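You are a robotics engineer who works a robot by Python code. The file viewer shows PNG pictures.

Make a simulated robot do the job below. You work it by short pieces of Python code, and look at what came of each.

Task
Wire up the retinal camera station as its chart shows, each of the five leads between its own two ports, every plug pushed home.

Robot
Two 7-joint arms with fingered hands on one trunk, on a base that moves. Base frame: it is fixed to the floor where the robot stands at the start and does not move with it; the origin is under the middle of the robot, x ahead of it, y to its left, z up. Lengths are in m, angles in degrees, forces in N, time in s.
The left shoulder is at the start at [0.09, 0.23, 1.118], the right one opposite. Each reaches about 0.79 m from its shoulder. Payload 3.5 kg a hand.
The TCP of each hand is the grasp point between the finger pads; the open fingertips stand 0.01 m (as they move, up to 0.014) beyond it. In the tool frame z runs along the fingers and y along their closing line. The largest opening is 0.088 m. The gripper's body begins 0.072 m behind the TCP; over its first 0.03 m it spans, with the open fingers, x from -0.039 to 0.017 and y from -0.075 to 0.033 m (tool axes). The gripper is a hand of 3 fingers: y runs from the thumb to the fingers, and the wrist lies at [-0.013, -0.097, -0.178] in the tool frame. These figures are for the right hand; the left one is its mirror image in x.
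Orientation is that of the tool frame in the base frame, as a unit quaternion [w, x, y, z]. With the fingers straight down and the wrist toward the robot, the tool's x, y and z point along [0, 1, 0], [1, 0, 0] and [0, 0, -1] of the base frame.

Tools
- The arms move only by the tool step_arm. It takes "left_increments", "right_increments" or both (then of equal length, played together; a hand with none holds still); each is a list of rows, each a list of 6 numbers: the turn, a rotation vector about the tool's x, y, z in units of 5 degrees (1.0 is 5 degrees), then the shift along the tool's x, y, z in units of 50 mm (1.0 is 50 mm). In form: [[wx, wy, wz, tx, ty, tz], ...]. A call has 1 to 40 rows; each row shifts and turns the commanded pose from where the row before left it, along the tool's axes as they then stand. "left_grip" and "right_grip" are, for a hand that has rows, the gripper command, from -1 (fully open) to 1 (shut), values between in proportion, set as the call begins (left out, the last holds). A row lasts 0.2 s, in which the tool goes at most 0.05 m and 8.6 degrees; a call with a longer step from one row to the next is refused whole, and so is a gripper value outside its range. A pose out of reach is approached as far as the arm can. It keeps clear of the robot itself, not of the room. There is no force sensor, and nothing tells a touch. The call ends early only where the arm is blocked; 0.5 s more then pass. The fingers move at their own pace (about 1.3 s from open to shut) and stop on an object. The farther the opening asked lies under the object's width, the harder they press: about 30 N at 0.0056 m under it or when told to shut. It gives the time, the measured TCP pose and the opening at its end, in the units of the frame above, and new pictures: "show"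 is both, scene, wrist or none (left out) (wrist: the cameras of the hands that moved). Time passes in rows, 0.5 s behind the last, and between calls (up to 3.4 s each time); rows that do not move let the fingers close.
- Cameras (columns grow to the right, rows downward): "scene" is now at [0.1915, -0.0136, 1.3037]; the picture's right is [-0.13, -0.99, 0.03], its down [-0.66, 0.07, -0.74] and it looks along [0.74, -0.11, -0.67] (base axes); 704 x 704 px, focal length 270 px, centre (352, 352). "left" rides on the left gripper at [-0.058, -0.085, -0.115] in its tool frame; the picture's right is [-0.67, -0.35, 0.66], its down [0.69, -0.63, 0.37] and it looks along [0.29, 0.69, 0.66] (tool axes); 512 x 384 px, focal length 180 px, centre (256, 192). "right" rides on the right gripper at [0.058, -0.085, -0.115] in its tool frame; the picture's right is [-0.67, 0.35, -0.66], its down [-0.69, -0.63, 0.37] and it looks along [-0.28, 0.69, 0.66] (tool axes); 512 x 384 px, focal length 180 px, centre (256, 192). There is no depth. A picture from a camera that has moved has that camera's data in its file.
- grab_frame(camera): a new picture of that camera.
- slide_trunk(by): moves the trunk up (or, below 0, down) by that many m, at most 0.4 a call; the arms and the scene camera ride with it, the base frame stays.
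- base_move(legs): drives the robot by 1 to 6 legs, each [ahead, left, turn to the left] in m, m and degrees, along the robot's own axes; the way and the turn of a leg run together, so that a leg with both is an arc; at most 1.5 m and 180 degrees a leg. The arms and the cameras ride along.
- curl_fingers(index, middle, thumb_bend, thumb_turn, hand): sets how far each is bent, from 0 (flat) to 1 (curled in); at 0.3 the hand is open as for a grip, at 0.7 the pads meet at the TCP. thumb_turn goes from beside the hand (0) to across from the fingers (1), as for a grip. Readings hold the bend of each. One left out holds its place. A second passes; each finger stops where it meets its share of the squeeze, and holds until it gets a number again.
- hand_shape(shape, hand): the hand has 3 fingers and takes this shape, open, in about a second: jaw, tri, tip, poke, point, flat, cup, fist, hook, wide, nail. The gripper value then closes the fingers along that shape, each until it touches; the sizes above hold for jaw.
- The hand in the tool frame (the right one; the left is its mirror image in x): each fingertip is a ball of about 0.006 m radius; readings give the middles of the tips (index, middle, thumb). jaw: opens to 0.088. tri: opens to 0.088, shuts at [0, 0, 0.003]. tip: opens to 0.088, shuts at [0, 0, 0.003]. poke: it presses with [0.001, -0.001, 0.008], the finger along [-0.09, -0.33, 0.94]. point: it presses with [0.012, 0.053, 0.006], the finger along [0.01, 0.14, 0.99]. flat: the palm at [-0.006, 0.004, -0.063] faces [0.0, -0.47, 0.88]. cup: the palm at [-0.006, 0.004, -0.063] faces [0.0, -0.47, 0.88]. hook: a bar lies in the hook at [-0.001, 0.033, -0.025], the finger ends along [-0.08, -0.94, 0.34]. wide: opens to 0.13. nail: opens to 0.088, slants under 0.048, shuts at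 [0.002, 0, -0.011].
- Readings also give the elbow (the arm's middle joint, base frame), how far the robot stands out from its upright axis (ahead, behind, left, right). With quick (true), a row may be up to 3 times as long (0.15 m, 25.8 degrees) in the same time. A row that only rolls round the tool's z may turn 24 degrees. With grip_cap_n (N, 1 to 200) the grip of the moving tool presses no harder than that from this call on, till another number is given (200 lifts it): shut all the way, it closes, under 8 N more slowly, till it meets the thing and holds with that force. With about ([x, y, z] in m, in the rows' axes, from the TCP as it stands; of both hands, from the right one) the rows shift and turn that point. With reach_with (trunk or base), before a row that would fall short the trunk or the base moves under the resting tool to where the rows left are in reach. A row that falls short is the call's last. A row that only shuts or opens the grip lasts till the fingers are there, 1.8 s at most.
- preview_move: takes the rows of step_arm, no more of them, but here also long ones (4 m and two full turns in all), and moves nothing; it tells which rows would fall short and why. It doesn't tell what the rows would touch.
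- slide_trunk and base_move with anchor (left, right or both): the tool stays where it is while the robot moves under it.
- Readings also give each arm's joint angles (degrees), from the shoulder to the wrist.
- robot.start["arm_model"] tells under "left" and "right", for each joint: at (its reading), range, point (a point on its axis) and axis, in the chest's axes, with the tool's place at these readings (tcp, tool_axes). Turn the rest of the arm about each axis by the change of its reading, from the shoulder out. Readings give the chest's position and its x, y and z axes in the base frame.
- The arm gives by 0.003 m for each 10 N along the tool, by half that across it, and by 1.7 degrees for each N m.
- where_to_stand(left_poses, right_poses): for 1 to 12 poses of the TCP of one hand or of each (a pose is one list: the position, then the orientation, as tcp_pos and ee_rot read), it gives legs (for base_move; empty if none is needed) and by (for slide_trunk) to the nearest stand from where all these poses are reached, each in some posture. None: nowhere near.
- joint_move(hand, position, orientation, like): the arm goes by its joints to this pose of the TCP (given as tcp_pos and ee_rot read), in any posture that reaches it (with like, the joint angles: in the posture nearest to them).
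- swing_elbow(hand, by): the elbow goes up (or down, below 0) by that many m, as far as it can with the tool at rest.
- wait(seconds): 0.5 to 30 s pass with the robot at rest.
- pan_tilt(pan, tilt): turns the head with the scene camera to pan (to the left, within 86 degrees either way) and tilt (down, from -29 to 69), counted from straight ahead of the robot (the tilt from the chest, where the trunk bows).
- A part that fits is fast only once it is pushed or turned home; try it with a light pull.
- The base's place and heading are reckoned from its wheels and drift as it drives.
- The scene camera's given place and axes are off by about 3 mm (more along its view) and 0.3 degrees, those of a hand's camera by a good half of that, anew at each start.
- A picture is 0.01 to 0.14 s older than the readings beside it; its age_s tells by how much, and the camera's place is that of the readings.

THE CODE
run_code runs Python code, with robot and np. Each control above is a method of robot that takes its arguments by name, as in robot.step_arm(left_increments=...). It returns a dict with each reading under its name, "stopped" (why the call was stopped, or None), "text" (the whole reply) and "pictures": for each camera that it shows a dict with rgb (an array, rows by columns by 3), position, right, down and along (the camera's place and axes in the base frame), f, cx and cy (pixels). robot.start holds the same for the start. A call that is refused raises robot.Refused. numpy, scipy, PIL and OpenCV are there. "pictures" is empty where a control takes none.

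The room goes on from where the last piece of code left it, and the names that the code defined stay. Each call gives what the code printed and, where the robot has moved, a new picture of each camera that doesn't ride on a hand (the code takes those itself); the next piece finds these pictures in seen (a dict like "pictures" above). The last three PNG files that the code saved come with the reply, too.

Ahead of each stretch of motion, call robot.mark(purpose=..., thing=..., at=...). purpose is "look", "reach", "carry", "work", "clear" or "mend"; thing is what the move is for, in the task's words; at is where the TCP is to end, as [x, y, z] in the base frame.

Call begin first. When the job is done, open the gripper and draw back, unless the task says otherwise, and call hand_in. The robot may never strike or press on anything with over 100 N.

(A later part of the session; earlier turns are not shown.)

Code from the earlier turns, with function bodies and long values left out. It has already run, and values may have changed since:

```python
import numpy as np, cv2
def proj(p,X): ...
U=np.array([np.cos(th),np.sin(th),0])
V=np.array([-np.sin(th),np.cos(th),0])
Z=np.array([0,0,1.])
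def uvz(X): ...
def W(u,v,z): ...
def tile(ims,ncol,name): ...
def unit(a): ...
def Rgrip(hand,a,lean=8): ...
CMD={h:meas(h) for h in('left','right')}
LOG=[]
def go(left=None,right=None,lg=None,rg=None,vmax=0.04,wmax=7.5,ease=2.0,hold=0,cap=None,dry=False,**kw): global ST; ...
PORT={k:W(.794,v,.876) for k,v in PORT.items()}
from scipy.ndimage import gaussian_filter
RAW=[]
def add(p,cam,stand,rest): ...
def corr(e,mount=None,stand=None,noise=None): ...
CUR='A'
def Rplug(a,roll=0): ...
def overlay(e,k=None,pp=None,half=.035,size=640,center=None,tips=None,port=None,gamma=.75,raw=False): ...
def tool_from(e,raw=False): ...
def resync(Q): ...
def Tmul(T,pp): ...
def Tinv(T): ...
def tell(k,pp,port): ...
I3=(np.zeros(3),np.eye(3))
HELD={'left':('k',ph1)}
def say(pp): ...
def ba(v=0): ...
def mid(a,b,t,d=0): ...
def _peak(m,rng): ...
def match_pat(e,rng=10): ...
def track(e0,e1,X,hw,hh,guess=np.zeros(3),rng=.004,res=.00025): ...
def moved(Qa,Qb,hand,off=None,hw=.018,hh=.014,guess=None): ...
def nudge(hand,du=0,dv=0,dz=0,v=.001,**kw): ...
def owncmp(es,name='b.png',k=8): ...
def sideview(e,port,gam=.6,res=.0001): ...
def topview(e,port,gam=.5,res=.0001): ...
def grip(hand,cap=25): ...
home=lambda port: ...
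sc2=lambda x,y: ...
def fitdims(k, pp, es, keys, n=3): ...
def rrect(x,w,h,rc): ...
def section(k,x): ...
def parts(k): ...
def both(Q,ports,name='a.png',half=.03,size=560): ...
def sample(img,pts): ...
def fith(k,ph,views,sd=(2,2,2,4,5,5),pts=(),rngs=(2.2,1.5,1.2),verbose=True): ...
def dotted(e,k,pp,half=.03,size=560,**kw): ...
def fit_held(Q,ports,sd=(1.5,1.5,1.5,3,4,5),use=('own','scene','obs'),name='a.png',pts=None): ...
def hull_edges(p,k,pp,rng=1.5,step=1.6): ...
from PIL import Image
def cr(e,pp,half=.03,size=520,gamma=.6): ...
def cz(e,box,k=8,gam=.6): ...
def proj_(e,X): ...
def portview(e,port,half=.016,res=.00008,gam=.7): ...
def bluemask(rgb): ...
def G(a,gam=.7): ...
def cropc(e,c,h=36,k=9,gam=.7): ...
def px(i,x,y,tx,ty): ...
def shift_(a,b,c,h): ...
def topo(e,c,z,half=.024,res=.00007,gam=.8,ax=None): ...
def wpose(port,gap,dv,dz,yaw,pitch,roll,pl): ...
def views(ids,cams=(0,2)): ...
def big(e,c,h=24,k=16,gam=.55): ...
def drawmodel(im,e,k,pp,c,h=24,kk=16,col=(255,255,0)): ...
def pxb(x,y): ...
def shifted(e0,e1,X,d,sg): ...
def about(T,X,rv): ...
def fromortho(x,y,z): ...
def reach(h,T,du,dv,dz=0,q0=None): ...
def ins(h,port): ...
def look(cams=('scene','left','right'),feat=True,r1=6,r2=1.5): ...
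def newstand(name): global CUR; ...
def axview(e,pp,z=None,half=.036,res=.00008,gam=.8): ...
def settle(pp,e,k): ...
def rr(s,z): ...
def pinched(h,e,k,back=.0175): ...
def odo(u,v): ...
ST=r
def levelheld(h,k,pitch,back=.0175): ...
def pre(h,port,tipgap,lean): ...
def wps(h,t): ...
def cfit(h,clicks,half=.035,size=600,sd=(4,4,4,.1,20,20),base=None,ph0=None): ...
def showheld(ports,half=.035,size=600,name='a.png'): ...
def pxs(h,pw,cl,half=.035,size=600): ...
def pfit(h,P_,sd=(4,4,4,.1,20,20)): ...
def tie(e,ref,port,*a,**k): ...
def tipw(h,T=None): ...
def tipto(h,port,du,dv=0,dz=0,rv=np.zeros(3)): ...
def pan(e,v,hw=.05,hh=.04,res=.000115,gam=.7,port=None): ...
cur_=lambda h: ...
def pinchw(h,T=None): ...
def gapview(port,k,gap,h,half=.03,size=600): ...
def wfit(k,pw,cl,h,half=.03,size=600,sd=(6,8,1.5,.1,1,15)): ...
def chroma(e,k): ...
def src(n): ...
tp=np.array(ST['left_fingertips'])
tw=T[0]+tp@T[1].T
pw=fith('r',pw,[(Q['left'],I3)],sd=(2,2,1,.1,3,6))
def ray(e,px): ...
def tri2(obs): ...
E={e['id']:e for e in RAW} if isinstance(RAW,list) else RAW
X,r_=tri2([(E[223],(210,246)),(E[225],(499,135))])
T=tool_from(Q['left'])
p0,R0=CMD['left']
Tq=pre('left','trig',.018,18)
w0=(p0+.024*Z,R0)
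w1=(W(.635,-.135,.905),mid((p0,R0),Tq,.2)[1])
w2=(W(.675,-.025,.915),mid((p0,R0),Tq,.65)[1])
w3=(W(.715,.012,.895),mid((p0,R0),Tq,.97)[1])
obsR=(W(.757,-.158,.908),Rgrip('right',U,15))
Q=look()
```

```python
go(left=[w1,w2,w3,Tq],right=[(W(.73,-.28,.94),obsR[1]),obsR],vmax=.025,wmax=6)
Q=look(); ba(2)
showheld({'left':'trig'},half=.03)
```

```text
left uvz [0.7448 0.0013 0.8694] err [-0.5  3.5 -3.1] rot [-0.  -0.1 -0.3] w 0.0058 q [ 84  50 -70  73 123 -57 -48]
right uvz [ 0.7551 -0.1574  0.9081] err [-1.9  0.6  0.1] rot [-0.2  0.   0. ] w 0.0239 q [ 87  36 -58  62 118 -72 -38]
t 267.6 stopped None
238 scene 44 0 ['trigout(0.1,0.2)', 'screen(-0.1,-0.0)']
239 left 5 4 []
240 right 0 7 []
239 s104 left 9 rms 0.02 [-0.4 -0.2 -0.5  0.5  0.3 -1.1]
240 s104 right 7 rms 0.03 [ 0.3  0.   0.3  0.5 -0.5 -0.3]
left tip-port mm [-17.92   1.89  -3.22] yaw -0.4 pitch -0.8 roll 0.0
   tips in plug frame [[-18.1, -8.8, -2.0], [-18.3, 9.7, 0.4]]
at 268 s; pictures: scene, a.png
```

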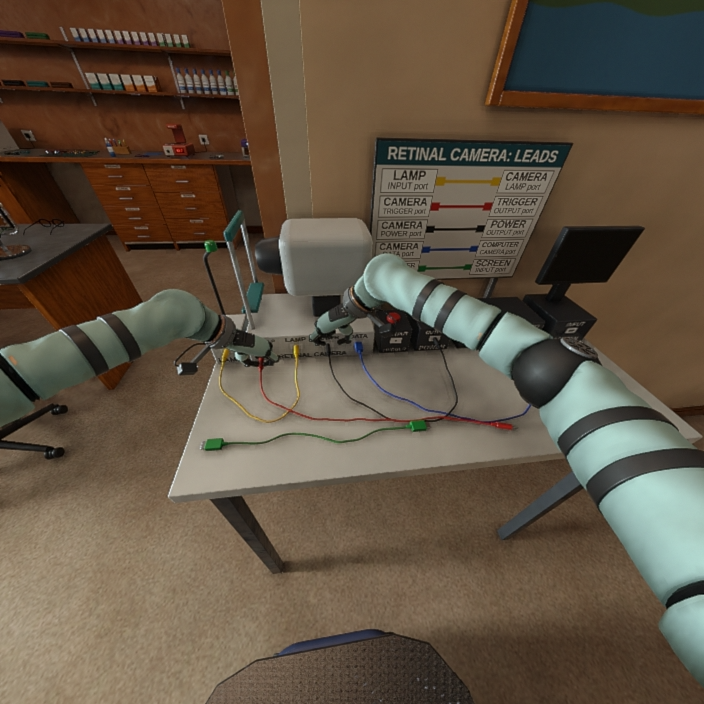

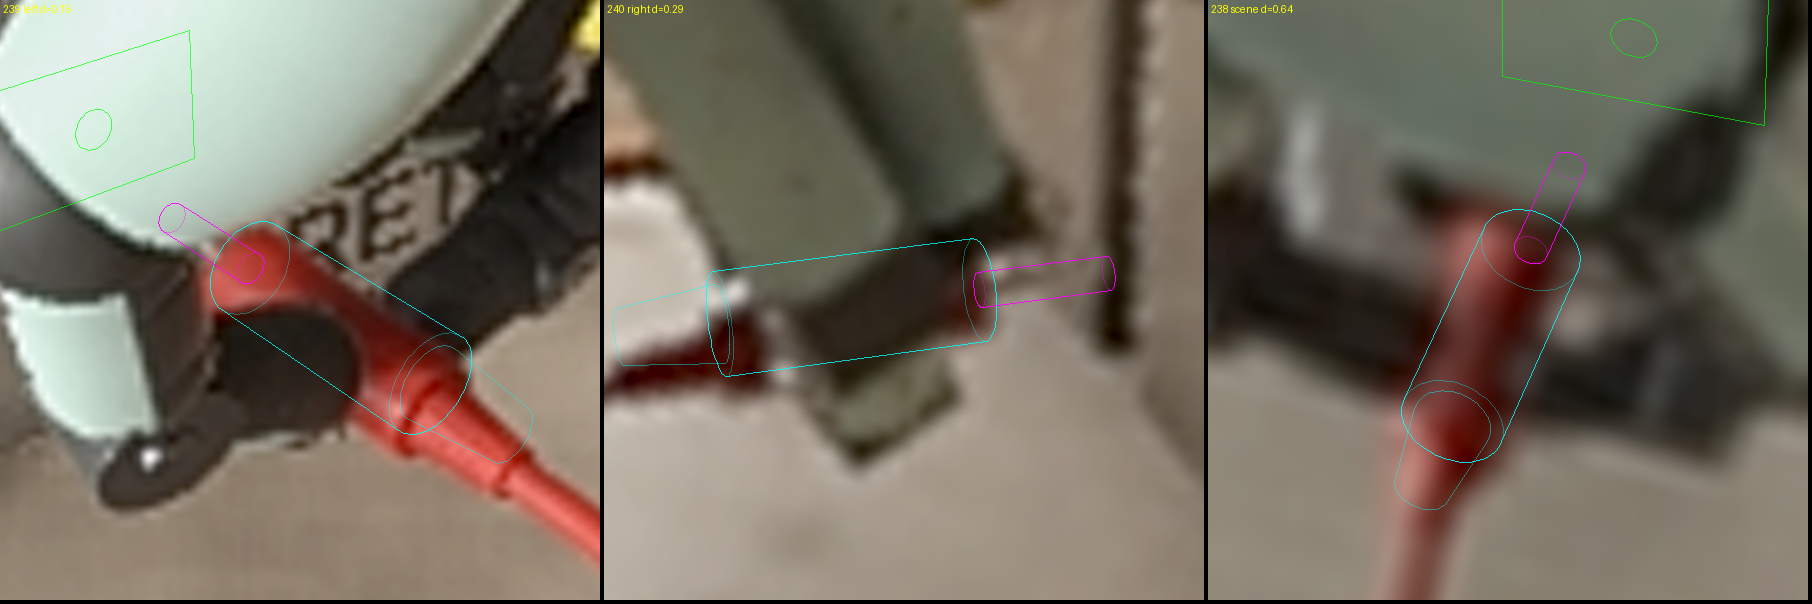

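```python
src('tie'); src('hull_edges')
pw=cur_('left')
ims=[overlay(Q[c],'r',pw,half=.03,size=600,raw=True,center=pw[0]-.008*pw[1][:,0]) for c in ('left','right','scene')]+[overlay(chroma(Q[c],'r'),'r',pw,half=.03,size=600) for c in ('left','right','scene')]
tile(ims,3,'a.png')
tile([pan(Q['right'],-.01,hw=.09,res=.0002),pan(Q['left'],0.0,hw=.09,res=.0002),G(Q['right']['raw']['rgb']).resize((900,675),Image.BICUBIC),G(Q['left']['raw']['rgb']).resize((900,675),Image.BICUBIC)],2,'b.png')
```

```text
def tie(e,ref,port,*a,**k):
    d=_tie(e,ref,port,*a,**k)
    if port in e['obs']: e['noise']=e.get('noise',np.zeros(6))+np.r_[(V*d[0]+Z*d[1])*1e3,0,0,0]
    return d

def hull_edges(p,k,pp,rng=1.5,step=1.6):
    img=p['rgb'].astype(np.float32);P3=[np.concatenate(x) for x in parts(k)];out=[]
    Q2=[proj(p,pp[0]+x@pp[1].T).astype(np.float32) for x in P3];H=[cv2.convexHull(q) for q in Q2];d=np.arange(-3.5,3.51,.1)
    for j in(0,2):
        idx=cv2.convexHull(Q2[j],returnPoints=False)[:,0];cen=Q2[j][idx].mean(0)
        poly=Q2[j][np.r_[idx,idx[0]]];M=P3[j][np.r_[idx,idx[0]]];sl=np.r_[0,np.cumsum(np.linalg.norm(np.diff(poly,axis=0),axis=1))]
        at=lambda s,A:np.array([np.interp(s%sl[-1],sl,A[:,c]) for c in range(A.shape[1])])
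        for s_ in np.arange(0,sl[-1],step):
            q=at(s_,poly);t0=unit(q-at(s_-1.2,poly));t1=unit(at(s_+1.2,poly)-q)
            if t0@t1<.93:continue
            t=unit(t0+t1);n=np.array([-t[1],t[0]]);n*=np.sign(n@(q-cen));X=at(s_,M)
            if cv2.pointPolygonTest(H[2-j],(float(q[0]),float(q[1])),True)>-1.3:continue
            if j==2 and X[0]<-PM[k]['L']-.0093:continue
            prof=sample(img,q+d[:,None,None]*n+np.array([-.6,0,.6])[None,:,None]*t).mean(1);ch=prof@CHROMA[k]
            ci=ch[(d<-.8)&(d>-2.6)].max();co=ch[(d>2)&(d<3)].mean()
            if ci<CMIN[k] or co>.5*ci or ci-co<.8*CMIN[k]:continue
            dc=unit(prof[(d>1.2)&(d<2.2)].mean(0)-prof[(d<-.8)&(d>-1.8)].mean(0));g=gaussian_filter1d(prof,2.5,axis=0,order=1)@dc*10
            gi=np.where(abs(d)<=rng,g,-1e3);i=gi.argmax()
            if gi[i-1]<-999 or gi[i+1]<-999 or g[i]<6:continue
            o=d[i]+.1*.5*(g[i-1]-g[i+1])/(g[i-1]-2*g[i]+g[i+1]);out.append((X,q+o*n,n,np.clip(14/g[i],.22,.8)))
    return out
at 268 s; pictures: a.png, b.png
```

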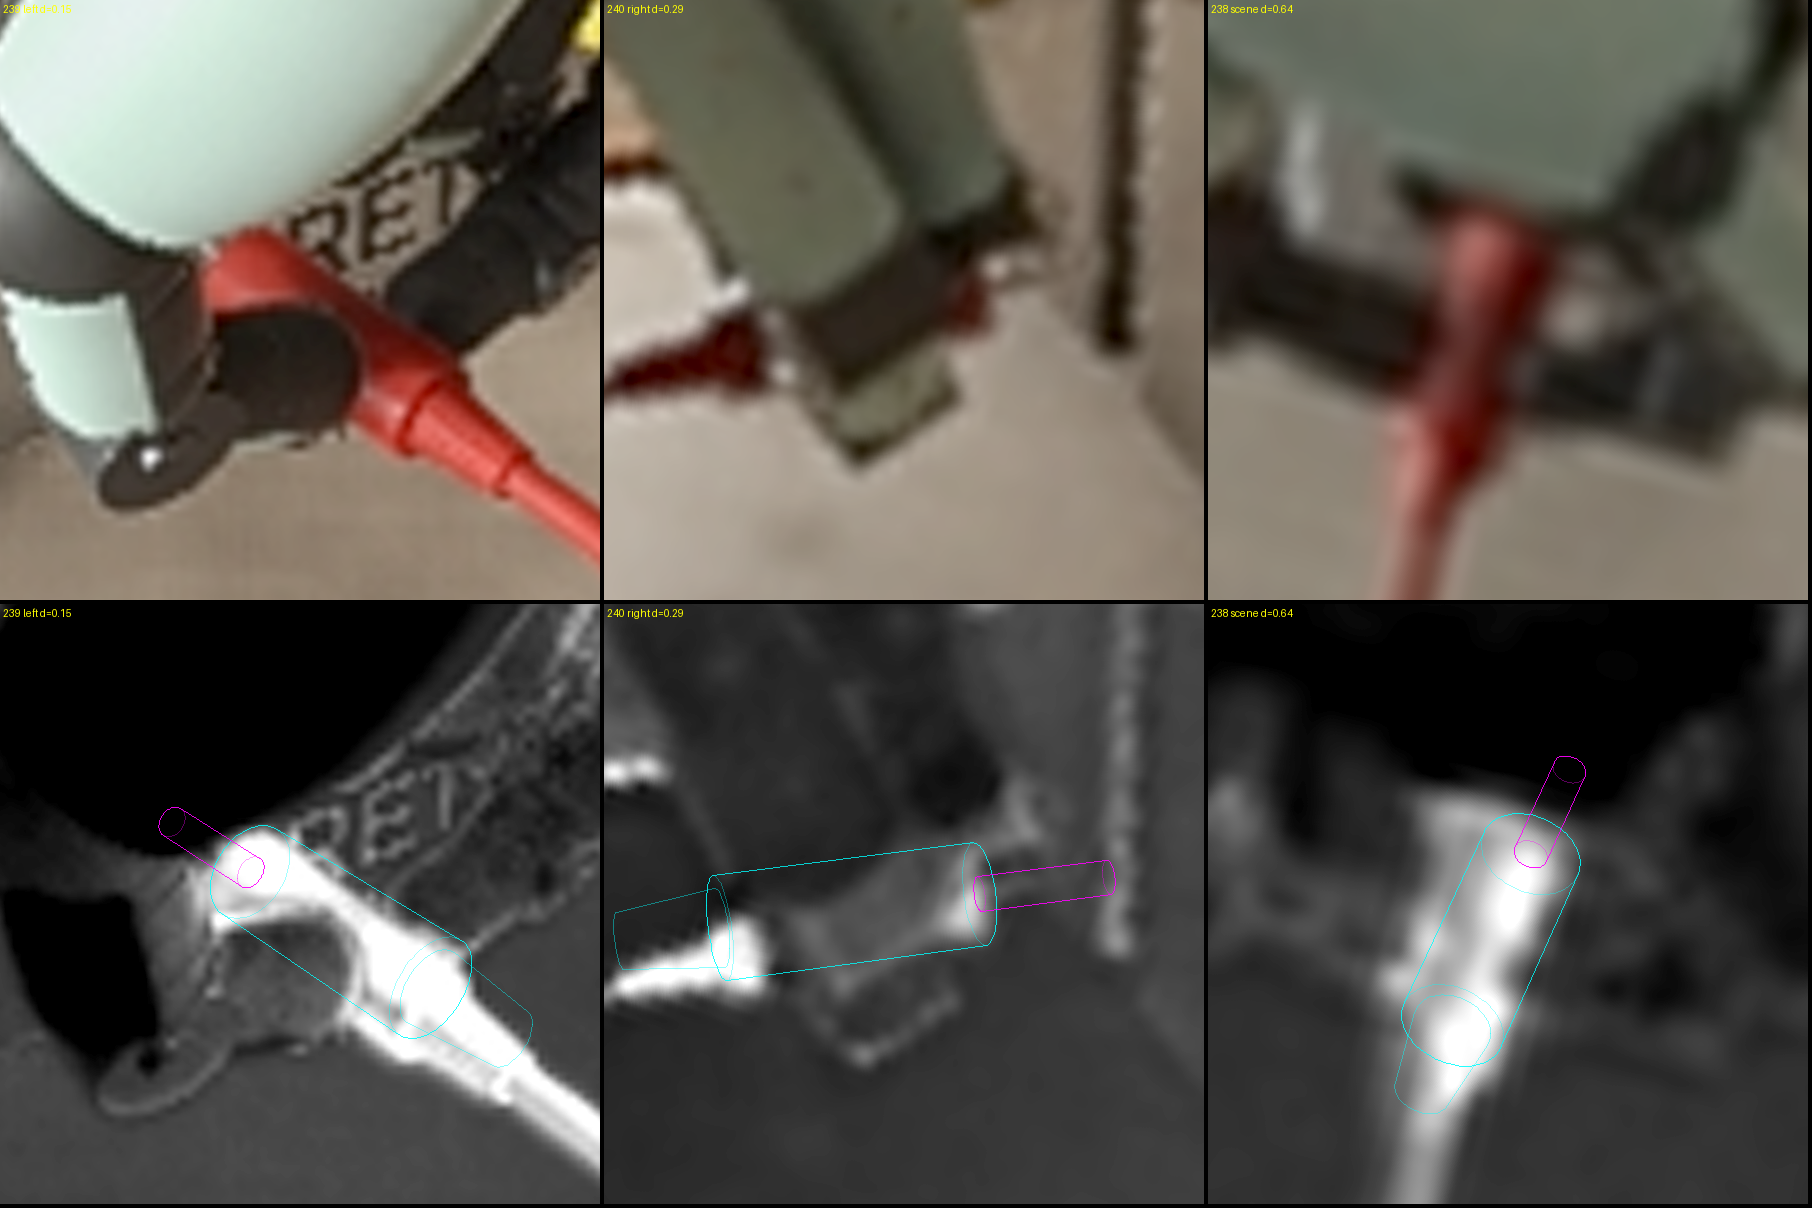

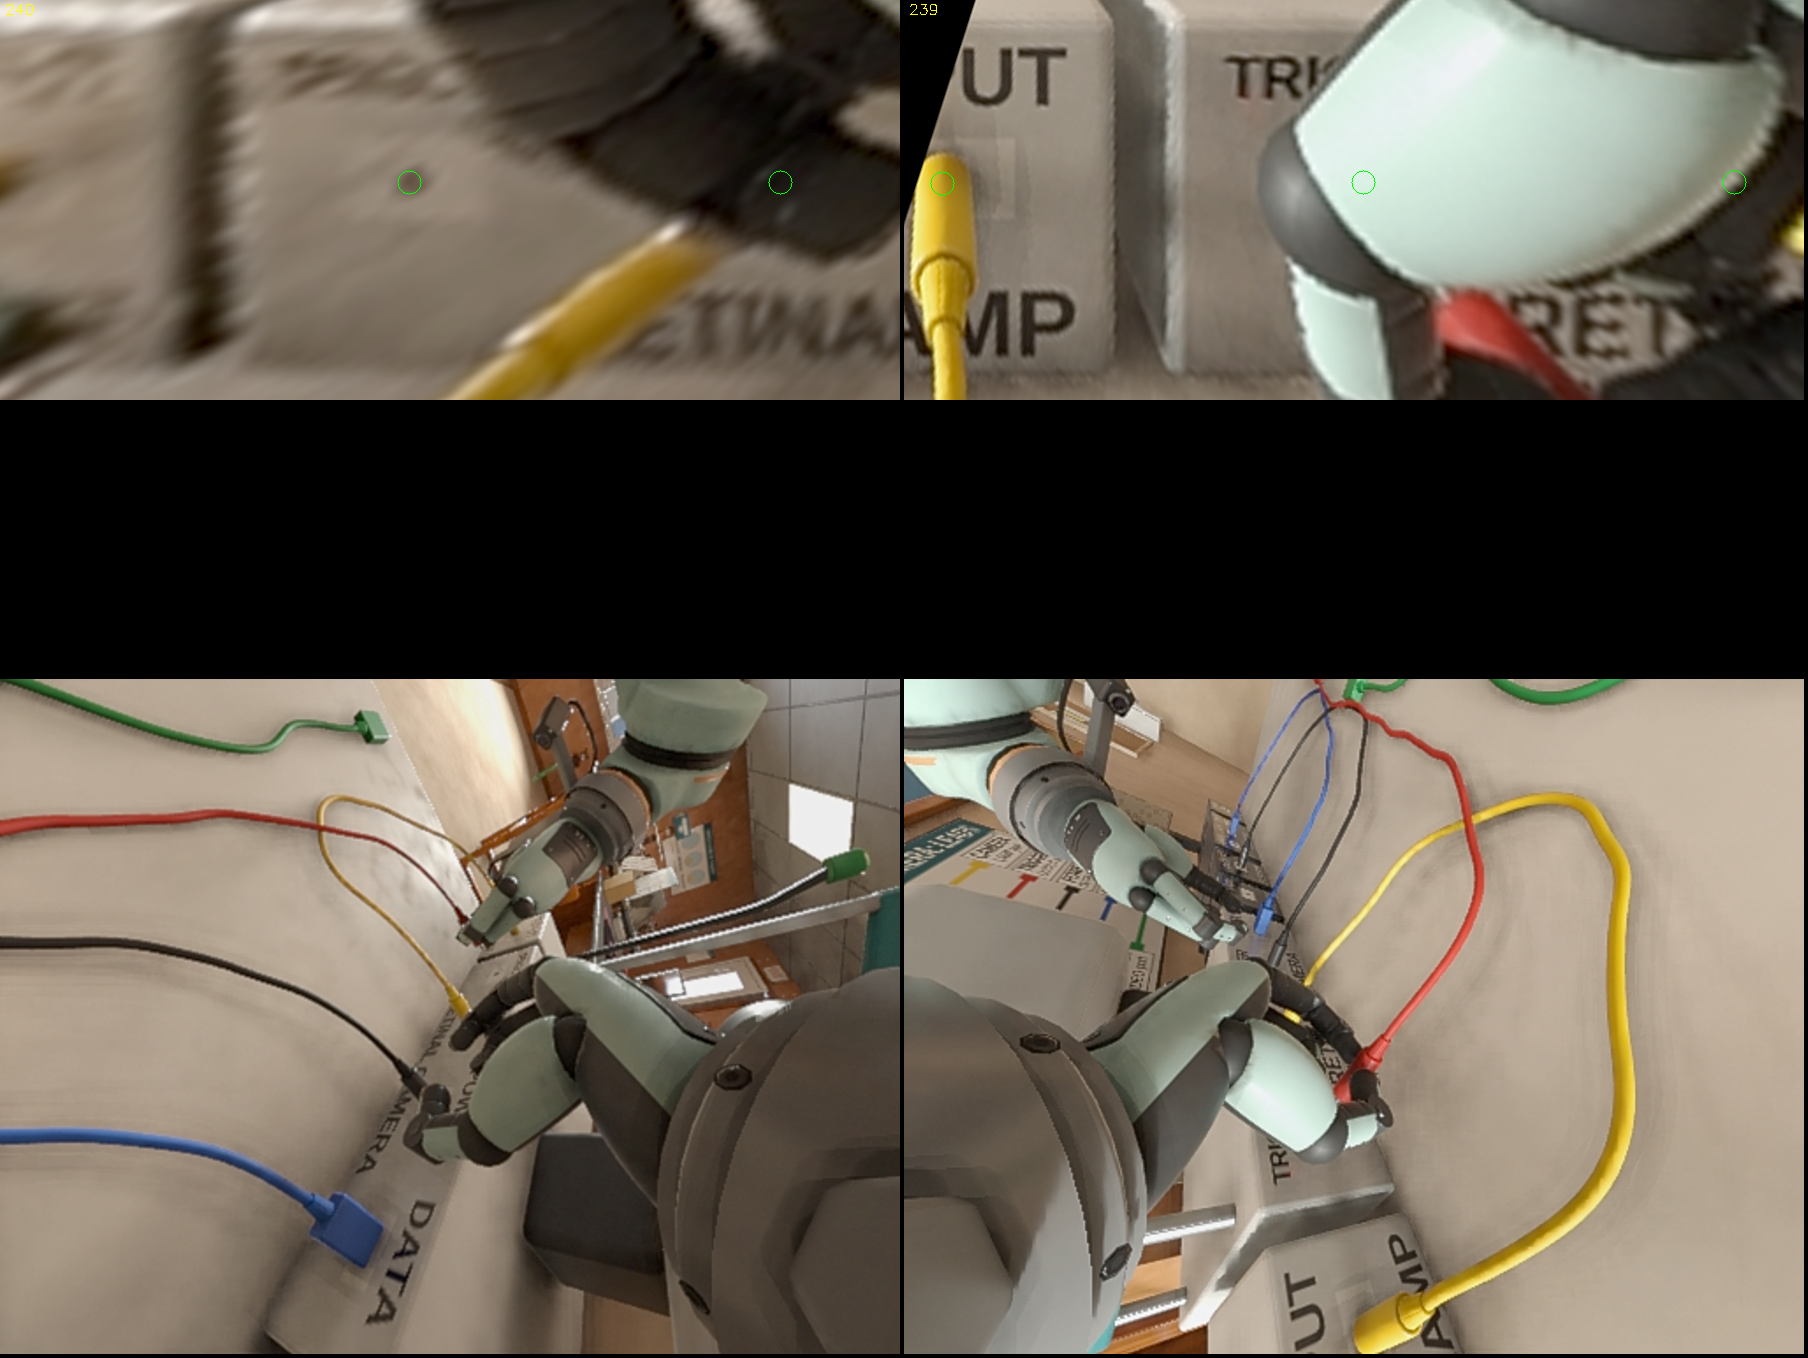

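```python
pw0=cur_('left')
P_=pxs('left',pw0,[('own',-27,(436,413),.6),('own',-37,(515,476),.6),('own',0,(240,272),1.2),('obs',0,(378,281),.6),('obs',-27,(121,345),.8),('scene',0,(294,245),.5),('scene',-27,(244,425),.5)],half=.03)
pfit('left',P_); tell('r',cur_('left'),'trig')
k,ph=HELD['left']; T=tool_from(Q['left'])
ph2=fith('r',ph,[(Q['left'],T),(Q['scene'],T),(Q['right'],T)],sd=(1,1,1,.1,3,3),pts=[(e,T,X,px,sg*1.5) for e,X,px,sg in P_]); HELD['left']=('r',ph2)
showheld({'left':'trig'},half=.03)
```

```text
change [-0.63  1.87  0.63 -0.   -8.04  4.08] +- [0.59 0.89 0.79 0.1  1.82 1.97] tip sd [1.3  1.14] n [] med []
res px [[0.0, 0.4], [-0.4, 0.1], [-0.0, 0.0], [-0.1, -1.0], [-0.7, -0.3], [0.4, -0.1], [0.3, 1.0]]
tip-port mm [-18.67   4.76  -0.62] yaw 3.7 pitch 7.3 roll -0.2
change [ 0.   -0.49  0.41  0.   -0.27 -1.42] +- [0.28 0.28 0.35 0.1  0.79 0.68] tip sd [0.39 0.48] n [35, 13, 0] med [0.47, 0.31, 0]
left tip-port mm [-18.67   3.92  -0.14] yaw 2.3 pitch 7.6 roll -0.0
   tips in plug frame [[-18.1, -9.3, -0.4], [-17.1, 9.1, 1.9]]
at 268 s; pictures: a.png
```

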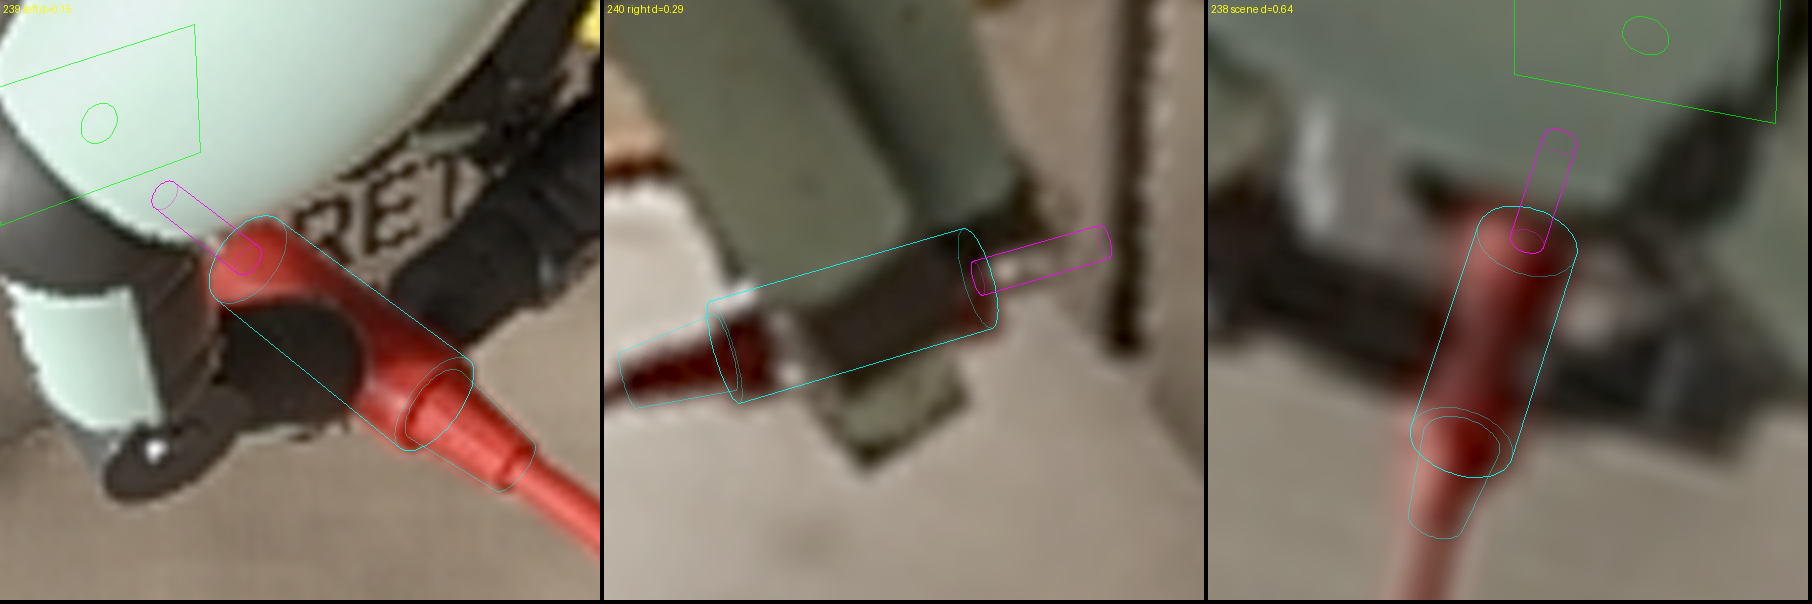

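```python
resync(Q)
T1=tipto('left','trig',-.007,dv=-.0003,dz=0,rv=4*V-2.5*Z)
print(uvz(T1[0]-CMD['left'][0])*1e3)
go(left=[T1],vmax=.005,wmax=2,ease=1)
Q=look(); ba(2)
showheld({'left':'trig'},half=.03)
tile([pan(Q['right'],0,hw=.05,res=.00012),pan(Q['left'],0.0,hw=.05,res=.00012)],2,'b.png')
```

```text
left cmd moved by [ 0.1  2.  -3.2] [ 0.09  0.04 -0.35]
right cmd moved by [-1.3  0.1  0. ] [-0.21  0.11  0.06]
[10.7617 -3.0815  1.9679]
left uvz [ 0.7557 -0.0039  0.8729] err [-0.4 -0.6  1.6] rot [0.1 0.3 0.1] w 0.0059 q [ 86  45 -69  62 131 -67 -52]
right uvz [ 0.7551 -0.1573  0.908 ] err [-0.6  0.6 -0. ] rot [-0.  -0.1 -0. ] w 0.0239 q [ 87  36 -58  62 118 -72 -38]
t 268.7 stopped None
241 scene 44 0 ['trigout(0.0,0.2)', 'screen(0.0,-0.1)']
242 left 5 3 []
243 right 0 7 []
242 s105 left 8 rms 0.02 [ 0.5  0.3  0.6 -0.8 -0.  -0.2]
243 s105 right 7 rms 0.03 [ 0.3  0.1  0.3  0.6 -0.4 -0.3]
left tip-port mm [-7.04 -0.96  0.43] yaw -0.2 pitch 3.3 roll 0.3
   tips in plug frame [[-18.8, -8.0, 1.3], [-17.1, 9.1, 1.9]]
at 269 s; pictures: scene, a.png, b.png
```

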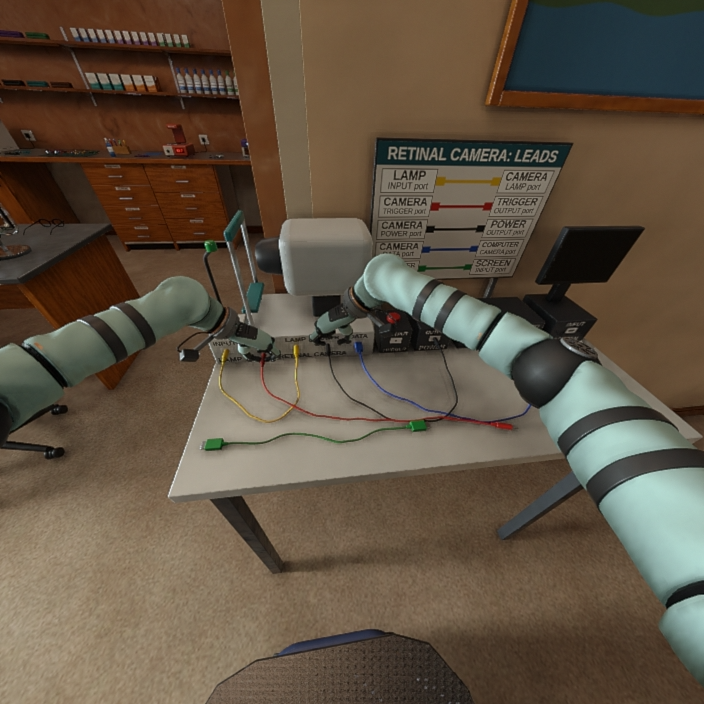

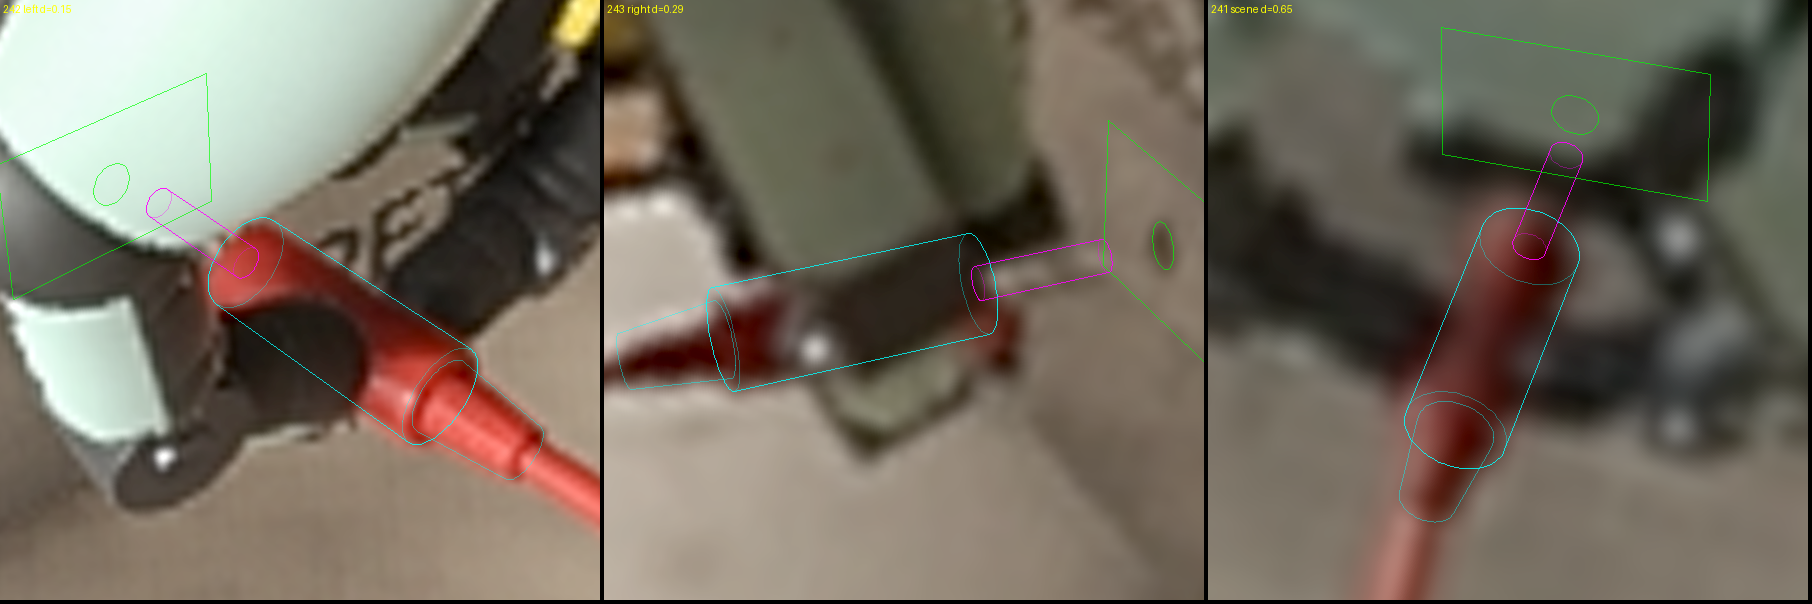

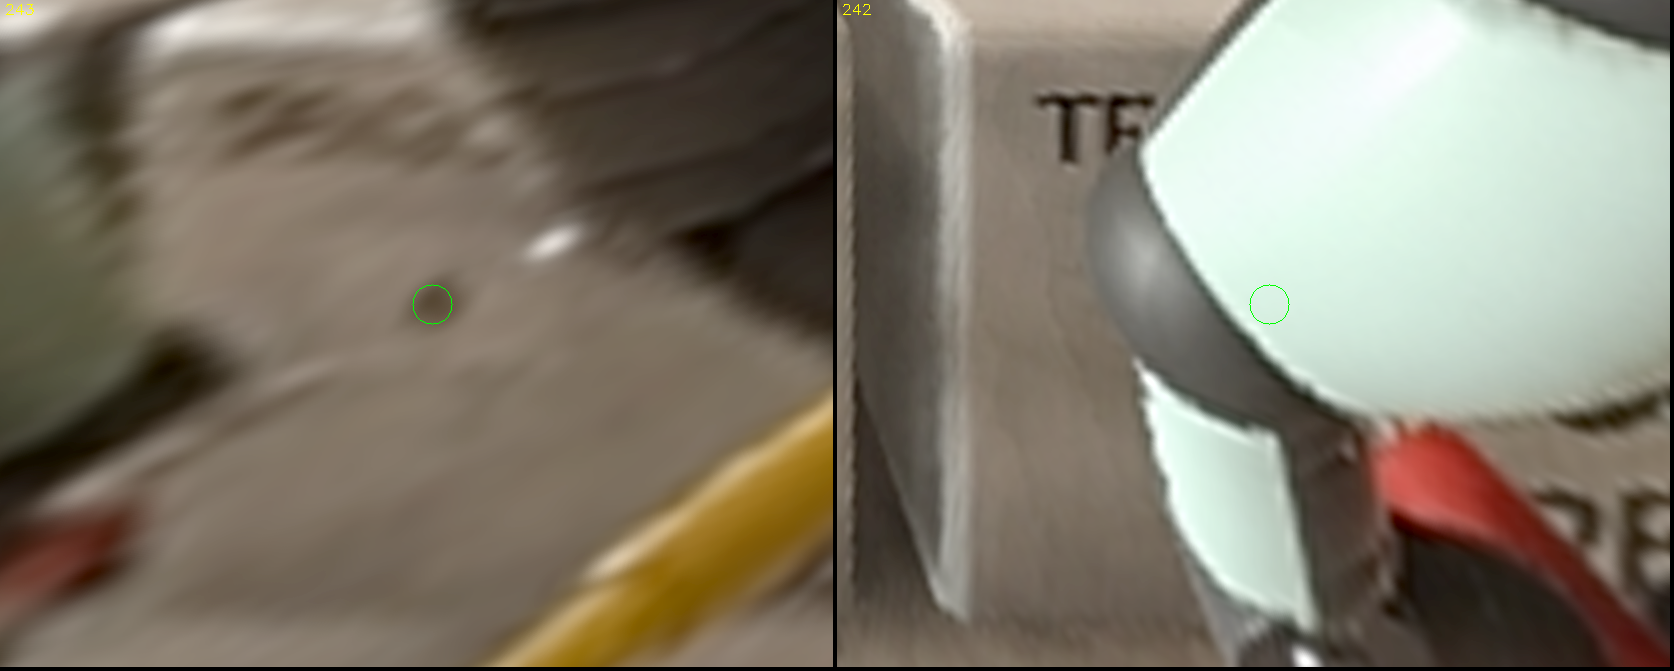

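```python
pw=cur_('left'); 
ims=[]
for e in (E[240],Q['right'],add(robot.grab_frame(camera='right')['pictures']['right'],'right',CUR,'s%d'%len(LOG))):
    c=proj(corr(e),PORT['trig']-.02*U); print(c); ims.append(big(e,(int(c[0]),int(c[1])),h=25,k=12,gam=.55))
ims+= [overlay(Q['right'],'r',pw,half=.04,size=600,raw=True,center=pw[0],gamma=.55),overlay(chroma(Q['right'],'r'),'r',pw,half=.04,size=600,center=pw[0]),overlay(chroma(Q['scene'],'r'),'r',pw,half=.04,size=600,center=pw[0])]
tile(ims,3,'a.png')
```

```text
Traceback (most recent call last):
  File "code158", line 3, in <module>
    for e in (E[240],Q['right'],add(robot.grab_frame(camera='right')['pictures']['right'],'right',CUR,'s%d'%len(LOG))):
              ~^^^^^
KeyError: 240
at 269 s; pictures: none, as the robot has not moved
```

```python
pw=cur_('left'); 
ims=[]
for e in (RAW[240],Q['right'],look(('right',))['right']):
    c=proj(corr(e),PORT['trig']-.02*U); print(e['id'],c); ims.append(big(e,(int(c[0]),int(c[1])),h=25,k=12,gam=.55))
ims+= [overlay(Q['right'],'r',pw,half=.04,size=600,raw=True,center=pw[0],gamma=.55),overlay(chroma(Q['right'],'r'),'r',pw,half=.04,size=600,center=pw[0]),overlay(chroma(Q['scene'],'r'),'r',pw,half=.04,size=600,center=pw[0])]
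tile(ims,3,'a.png')
```

```text
244 right 0 7 []
240 [277.3876 157.3854]
243 [277.4129 157.4795]
244 [277.8207 157.6297]
at 269 s; pictures: a.png
```

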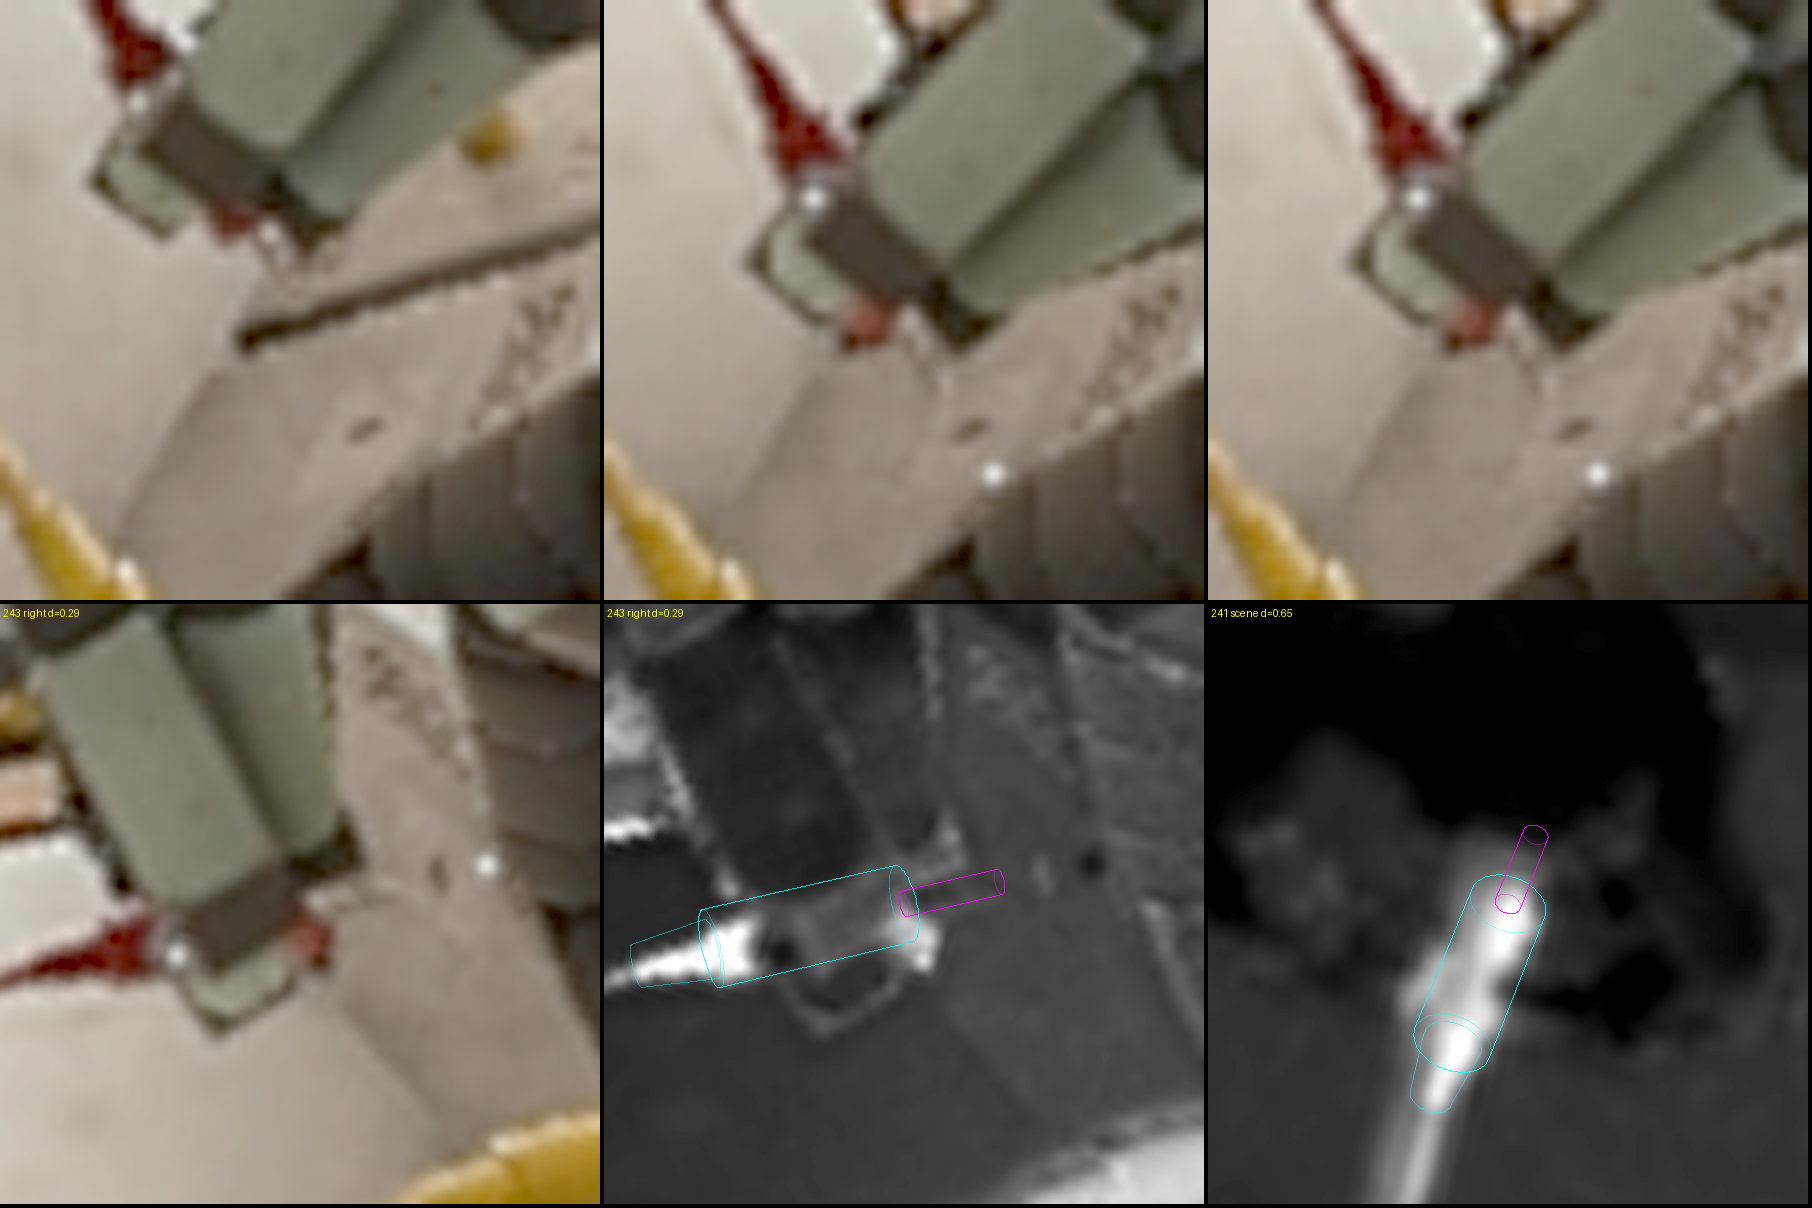

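```python
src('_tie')
def blend(e,ref,v,hw=.06,hh=.04,res=.00014):
    a=np.array(pan(e,v,hw,hh,res).convert('L')).astype(float); b=np.array(pan(ref,v,hw,hh,res).convert('L')).astype(float)
    f=lambda x:np.clip(128+ (x-gaussian_filter(x,25))*2.0,0,255)
    return Image.fromarray(np.stack([f(a),f(b),f(b)],-1).astype(np.uint8))
from scipy.ndimage import gaussian_filter
print(RAW[169]['cam'],uvz(corr(RAW[169])['position']))
tile([pan(RAW[169],.02,.06,.04,.00014),pan(Q['left'],.02,.06,.04,.00014),blend(Q['left'],RAW[169],.02),blend(RAW[239],RAW[169],.02)],2,'a.png')
```

```text
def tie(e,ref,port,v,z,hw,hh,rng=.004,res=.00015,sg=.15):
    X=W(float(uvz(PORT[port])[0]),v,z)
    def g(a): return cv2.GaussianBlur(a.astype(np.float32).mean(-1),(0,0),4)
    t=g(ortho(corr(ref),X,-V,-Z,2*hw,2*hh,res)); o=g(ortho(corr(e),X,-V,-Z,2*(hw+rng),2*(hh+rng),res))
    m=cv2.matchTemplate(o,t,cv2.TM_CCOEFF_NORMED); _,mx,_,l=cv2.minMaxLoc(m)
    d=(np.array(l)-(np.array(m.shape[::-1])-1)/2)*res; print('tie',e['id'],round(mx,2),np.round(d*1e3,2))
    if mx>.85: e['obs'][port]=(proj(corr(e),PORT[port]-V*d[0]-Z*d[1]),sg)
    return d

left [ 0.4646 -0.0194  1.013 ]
at 269 s; pictures: a.png
```

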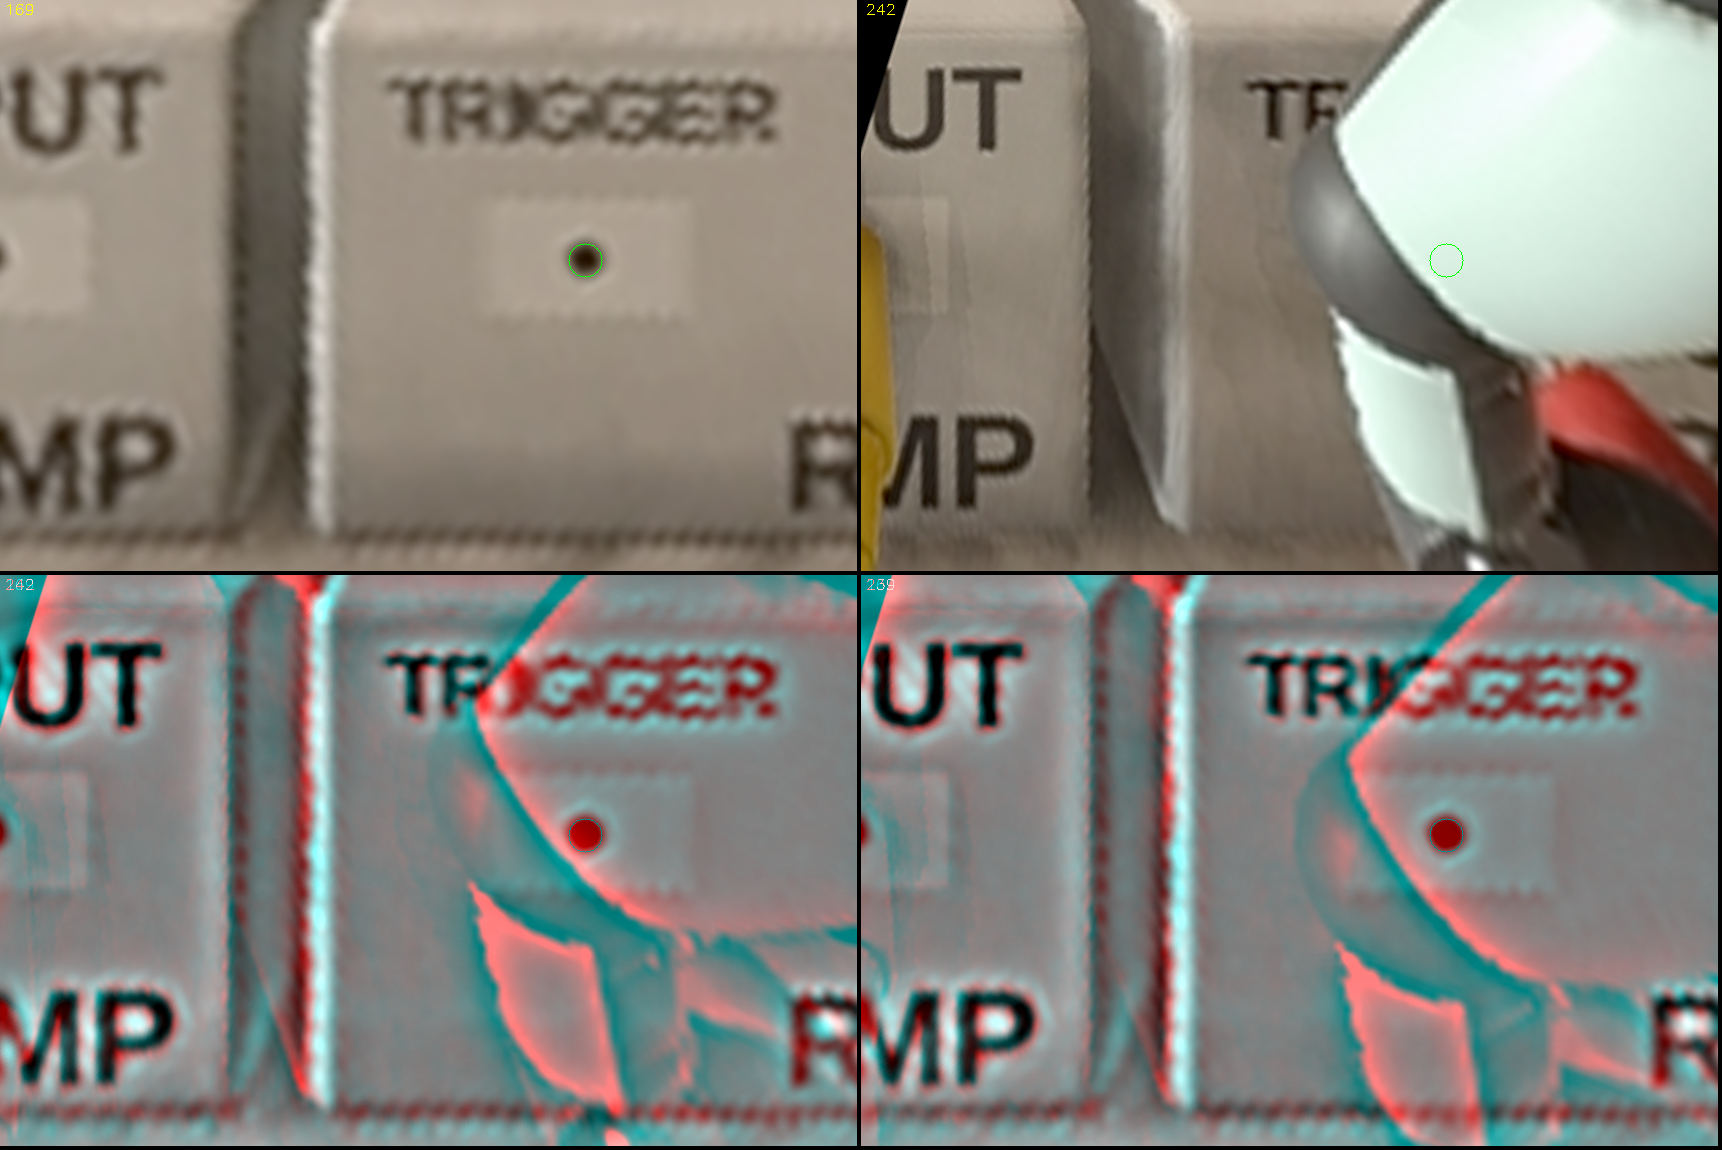

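```python
pw0=cur_('left'); k,ph=HELD['left']; T=tool_from(Q['left'])
P_=pxs('left',pw0,[('obs',3,(408,278),.5),('obs',13,(496,258),.5)],half=.03)
ph2=fith('r',ph,[(Q['left'],T),(Q['scene'],T)],sd=(1,1,1,.1,3,3),pts=[(e,T,X,px,sg) for e,X,px,sg in P_]); tell('r',Tmul(T,ph2),'trig')
ph3=fith('r',ph,[(Q['left'],T)],sd=(1,1,1,.1,3,3),pts=[(e,T,X,px,sg) for e,X,px,sg in P_]); tell('r',Tmul(T,ph3),'trig')
HELD['left']=('r',ph2)
tile([dotted(Q[c],'r',Tmul(T,ph2),port='trig') for c in ('left','right','scene')],3,'a.png')
```

```text
change [ 0.31  0.17 -0.47  0.   -0.17  1.16] +- [0.33 0.26 0.29 0.1  1.62 1.45] tip sd [0.43 0.47] n [34, 6] med [0.52, 0.62]
tip-port mm [-6.71 -0.51  0.02] yaw 1.0 pitch 3.5 roll 0.2
change [ 0.25  0.05 -0.57  0.   -0.87  1.65] +- [0.39 0.31 0.36 0.1  1.73 1.56] tip sd [0.45 0.49] n [34] med [0.56]
tip-port mm [-6.78 -0.51  0.08] yaw 1.5 pitch 4.2 roll 0.2
Traceback (most recent call last):
  File "code161", line 6, in <module>
    tile([dotted(Q[c],'r',Tmul(T,ph2),port='trig') for c in ('left','right','scene')],3,'a.png')
          ~~~~~~^^^^^^^^^^^^^^^^^^^^^^^^^^^^^^^^^^
  File "code66", line 52, in dotted
    X=onplane(p,q[0],q[1],c,w)-c;a,b=size/2+X@ax*size/2/half,size/2+X@ay*size/2/half;d.ellipse([a-1.5,b-1.5,a+1.5,b+1.5],fill=(255,120,0))
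      ~~~~~~~^^^^^^^^^^^^^^^^^
  File "code3", line 19, in onplane
    o,d=ray(p,u,v);return o+d*((np.asarray(p0)-o)@n)/(d@n)
        ~~~^^^^^^^
TypeError: ray() takes 2 positional arguments but 3 were given
at 269 s; pictures: none, as the robot has not moved
```

```python
def ray(p,u,v):
    d=p['along']+p['right']*(u-p['cx'])/p['f']+p['down']*(v-p['cy'])/p['f']
    return np.array(p['position']),d/np.linalg.norm(d)
resync({'left':Q['left']})
robot.mark(purpose='work',thing='red lead into CAMERA TRIGGER port',at=tipto('left','trig',.014)[0].tolist())
T1=tipto('left','trig',-.0015,dv=.0002,dz=0.0001,rv=-1*Z)
print(uvz(T1[0]-CMD['left'][0])*1e3)
go(left=[T1],vmax=.002,wmax=1,ease=0)
Q=look(); ba(2)
showheld({'left':'trig'},half=.03)
c=proj(corr(Q['right']),PORT['trig']-.01*U)
tile([big(Q['right'],(int(c[0]),int(c[1])),h=18,k=18,gam=.55),overlay(Q['right'],'r',cur_('left'),half=.02,size=648,raw=True,center=PORT['trig']-.008*U,gamma=.55)],2,'b.png')
```

```text
left cmd moved by [-0.1 -0.6  0.5] [0.26 0.25 0.04]
[5.1856 1.1832 0.0771]
left uvz [ 0.7615 -0.0027  0.8727] err [0.2 0.1 0.8] rot [-0.2 -0.3  0.2] w 0.0059 q [ 86  43 -68  58 133 -69 -54]
right uvz [ 0.755  -0.1571  0.9081] err [-0.7  0.7  0.1] rot [-0.  -0.1 -0. ] w 0.0239 q [ 87  36 -58  62 118 -72 -38]
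t 269.9 stopped None
245 scene 44 0 ['trigout(0.1,0.2)', 'screen(0.0,-0.0)']
246 left 5 2 []
247 right 0 7 []
246 s106 left 7 rms 0.02 [-0.1  0.4  0.2 -0.3 -0.4  0.2]
247 s106 right 7 rms 0.02 [ 0.3  0.   0.2  0.4 -0.4 -0.2]
left tip-port mm [-1.02  0.44  0.87] yaw 0.0 pitch 3.6 roll 0.1
   tips in plug frame [[-19.3, -7.8, 1.8], [-17.2, 9.3, 2.4]]
at 270 s; pictures: scene, a.png, b.png
```

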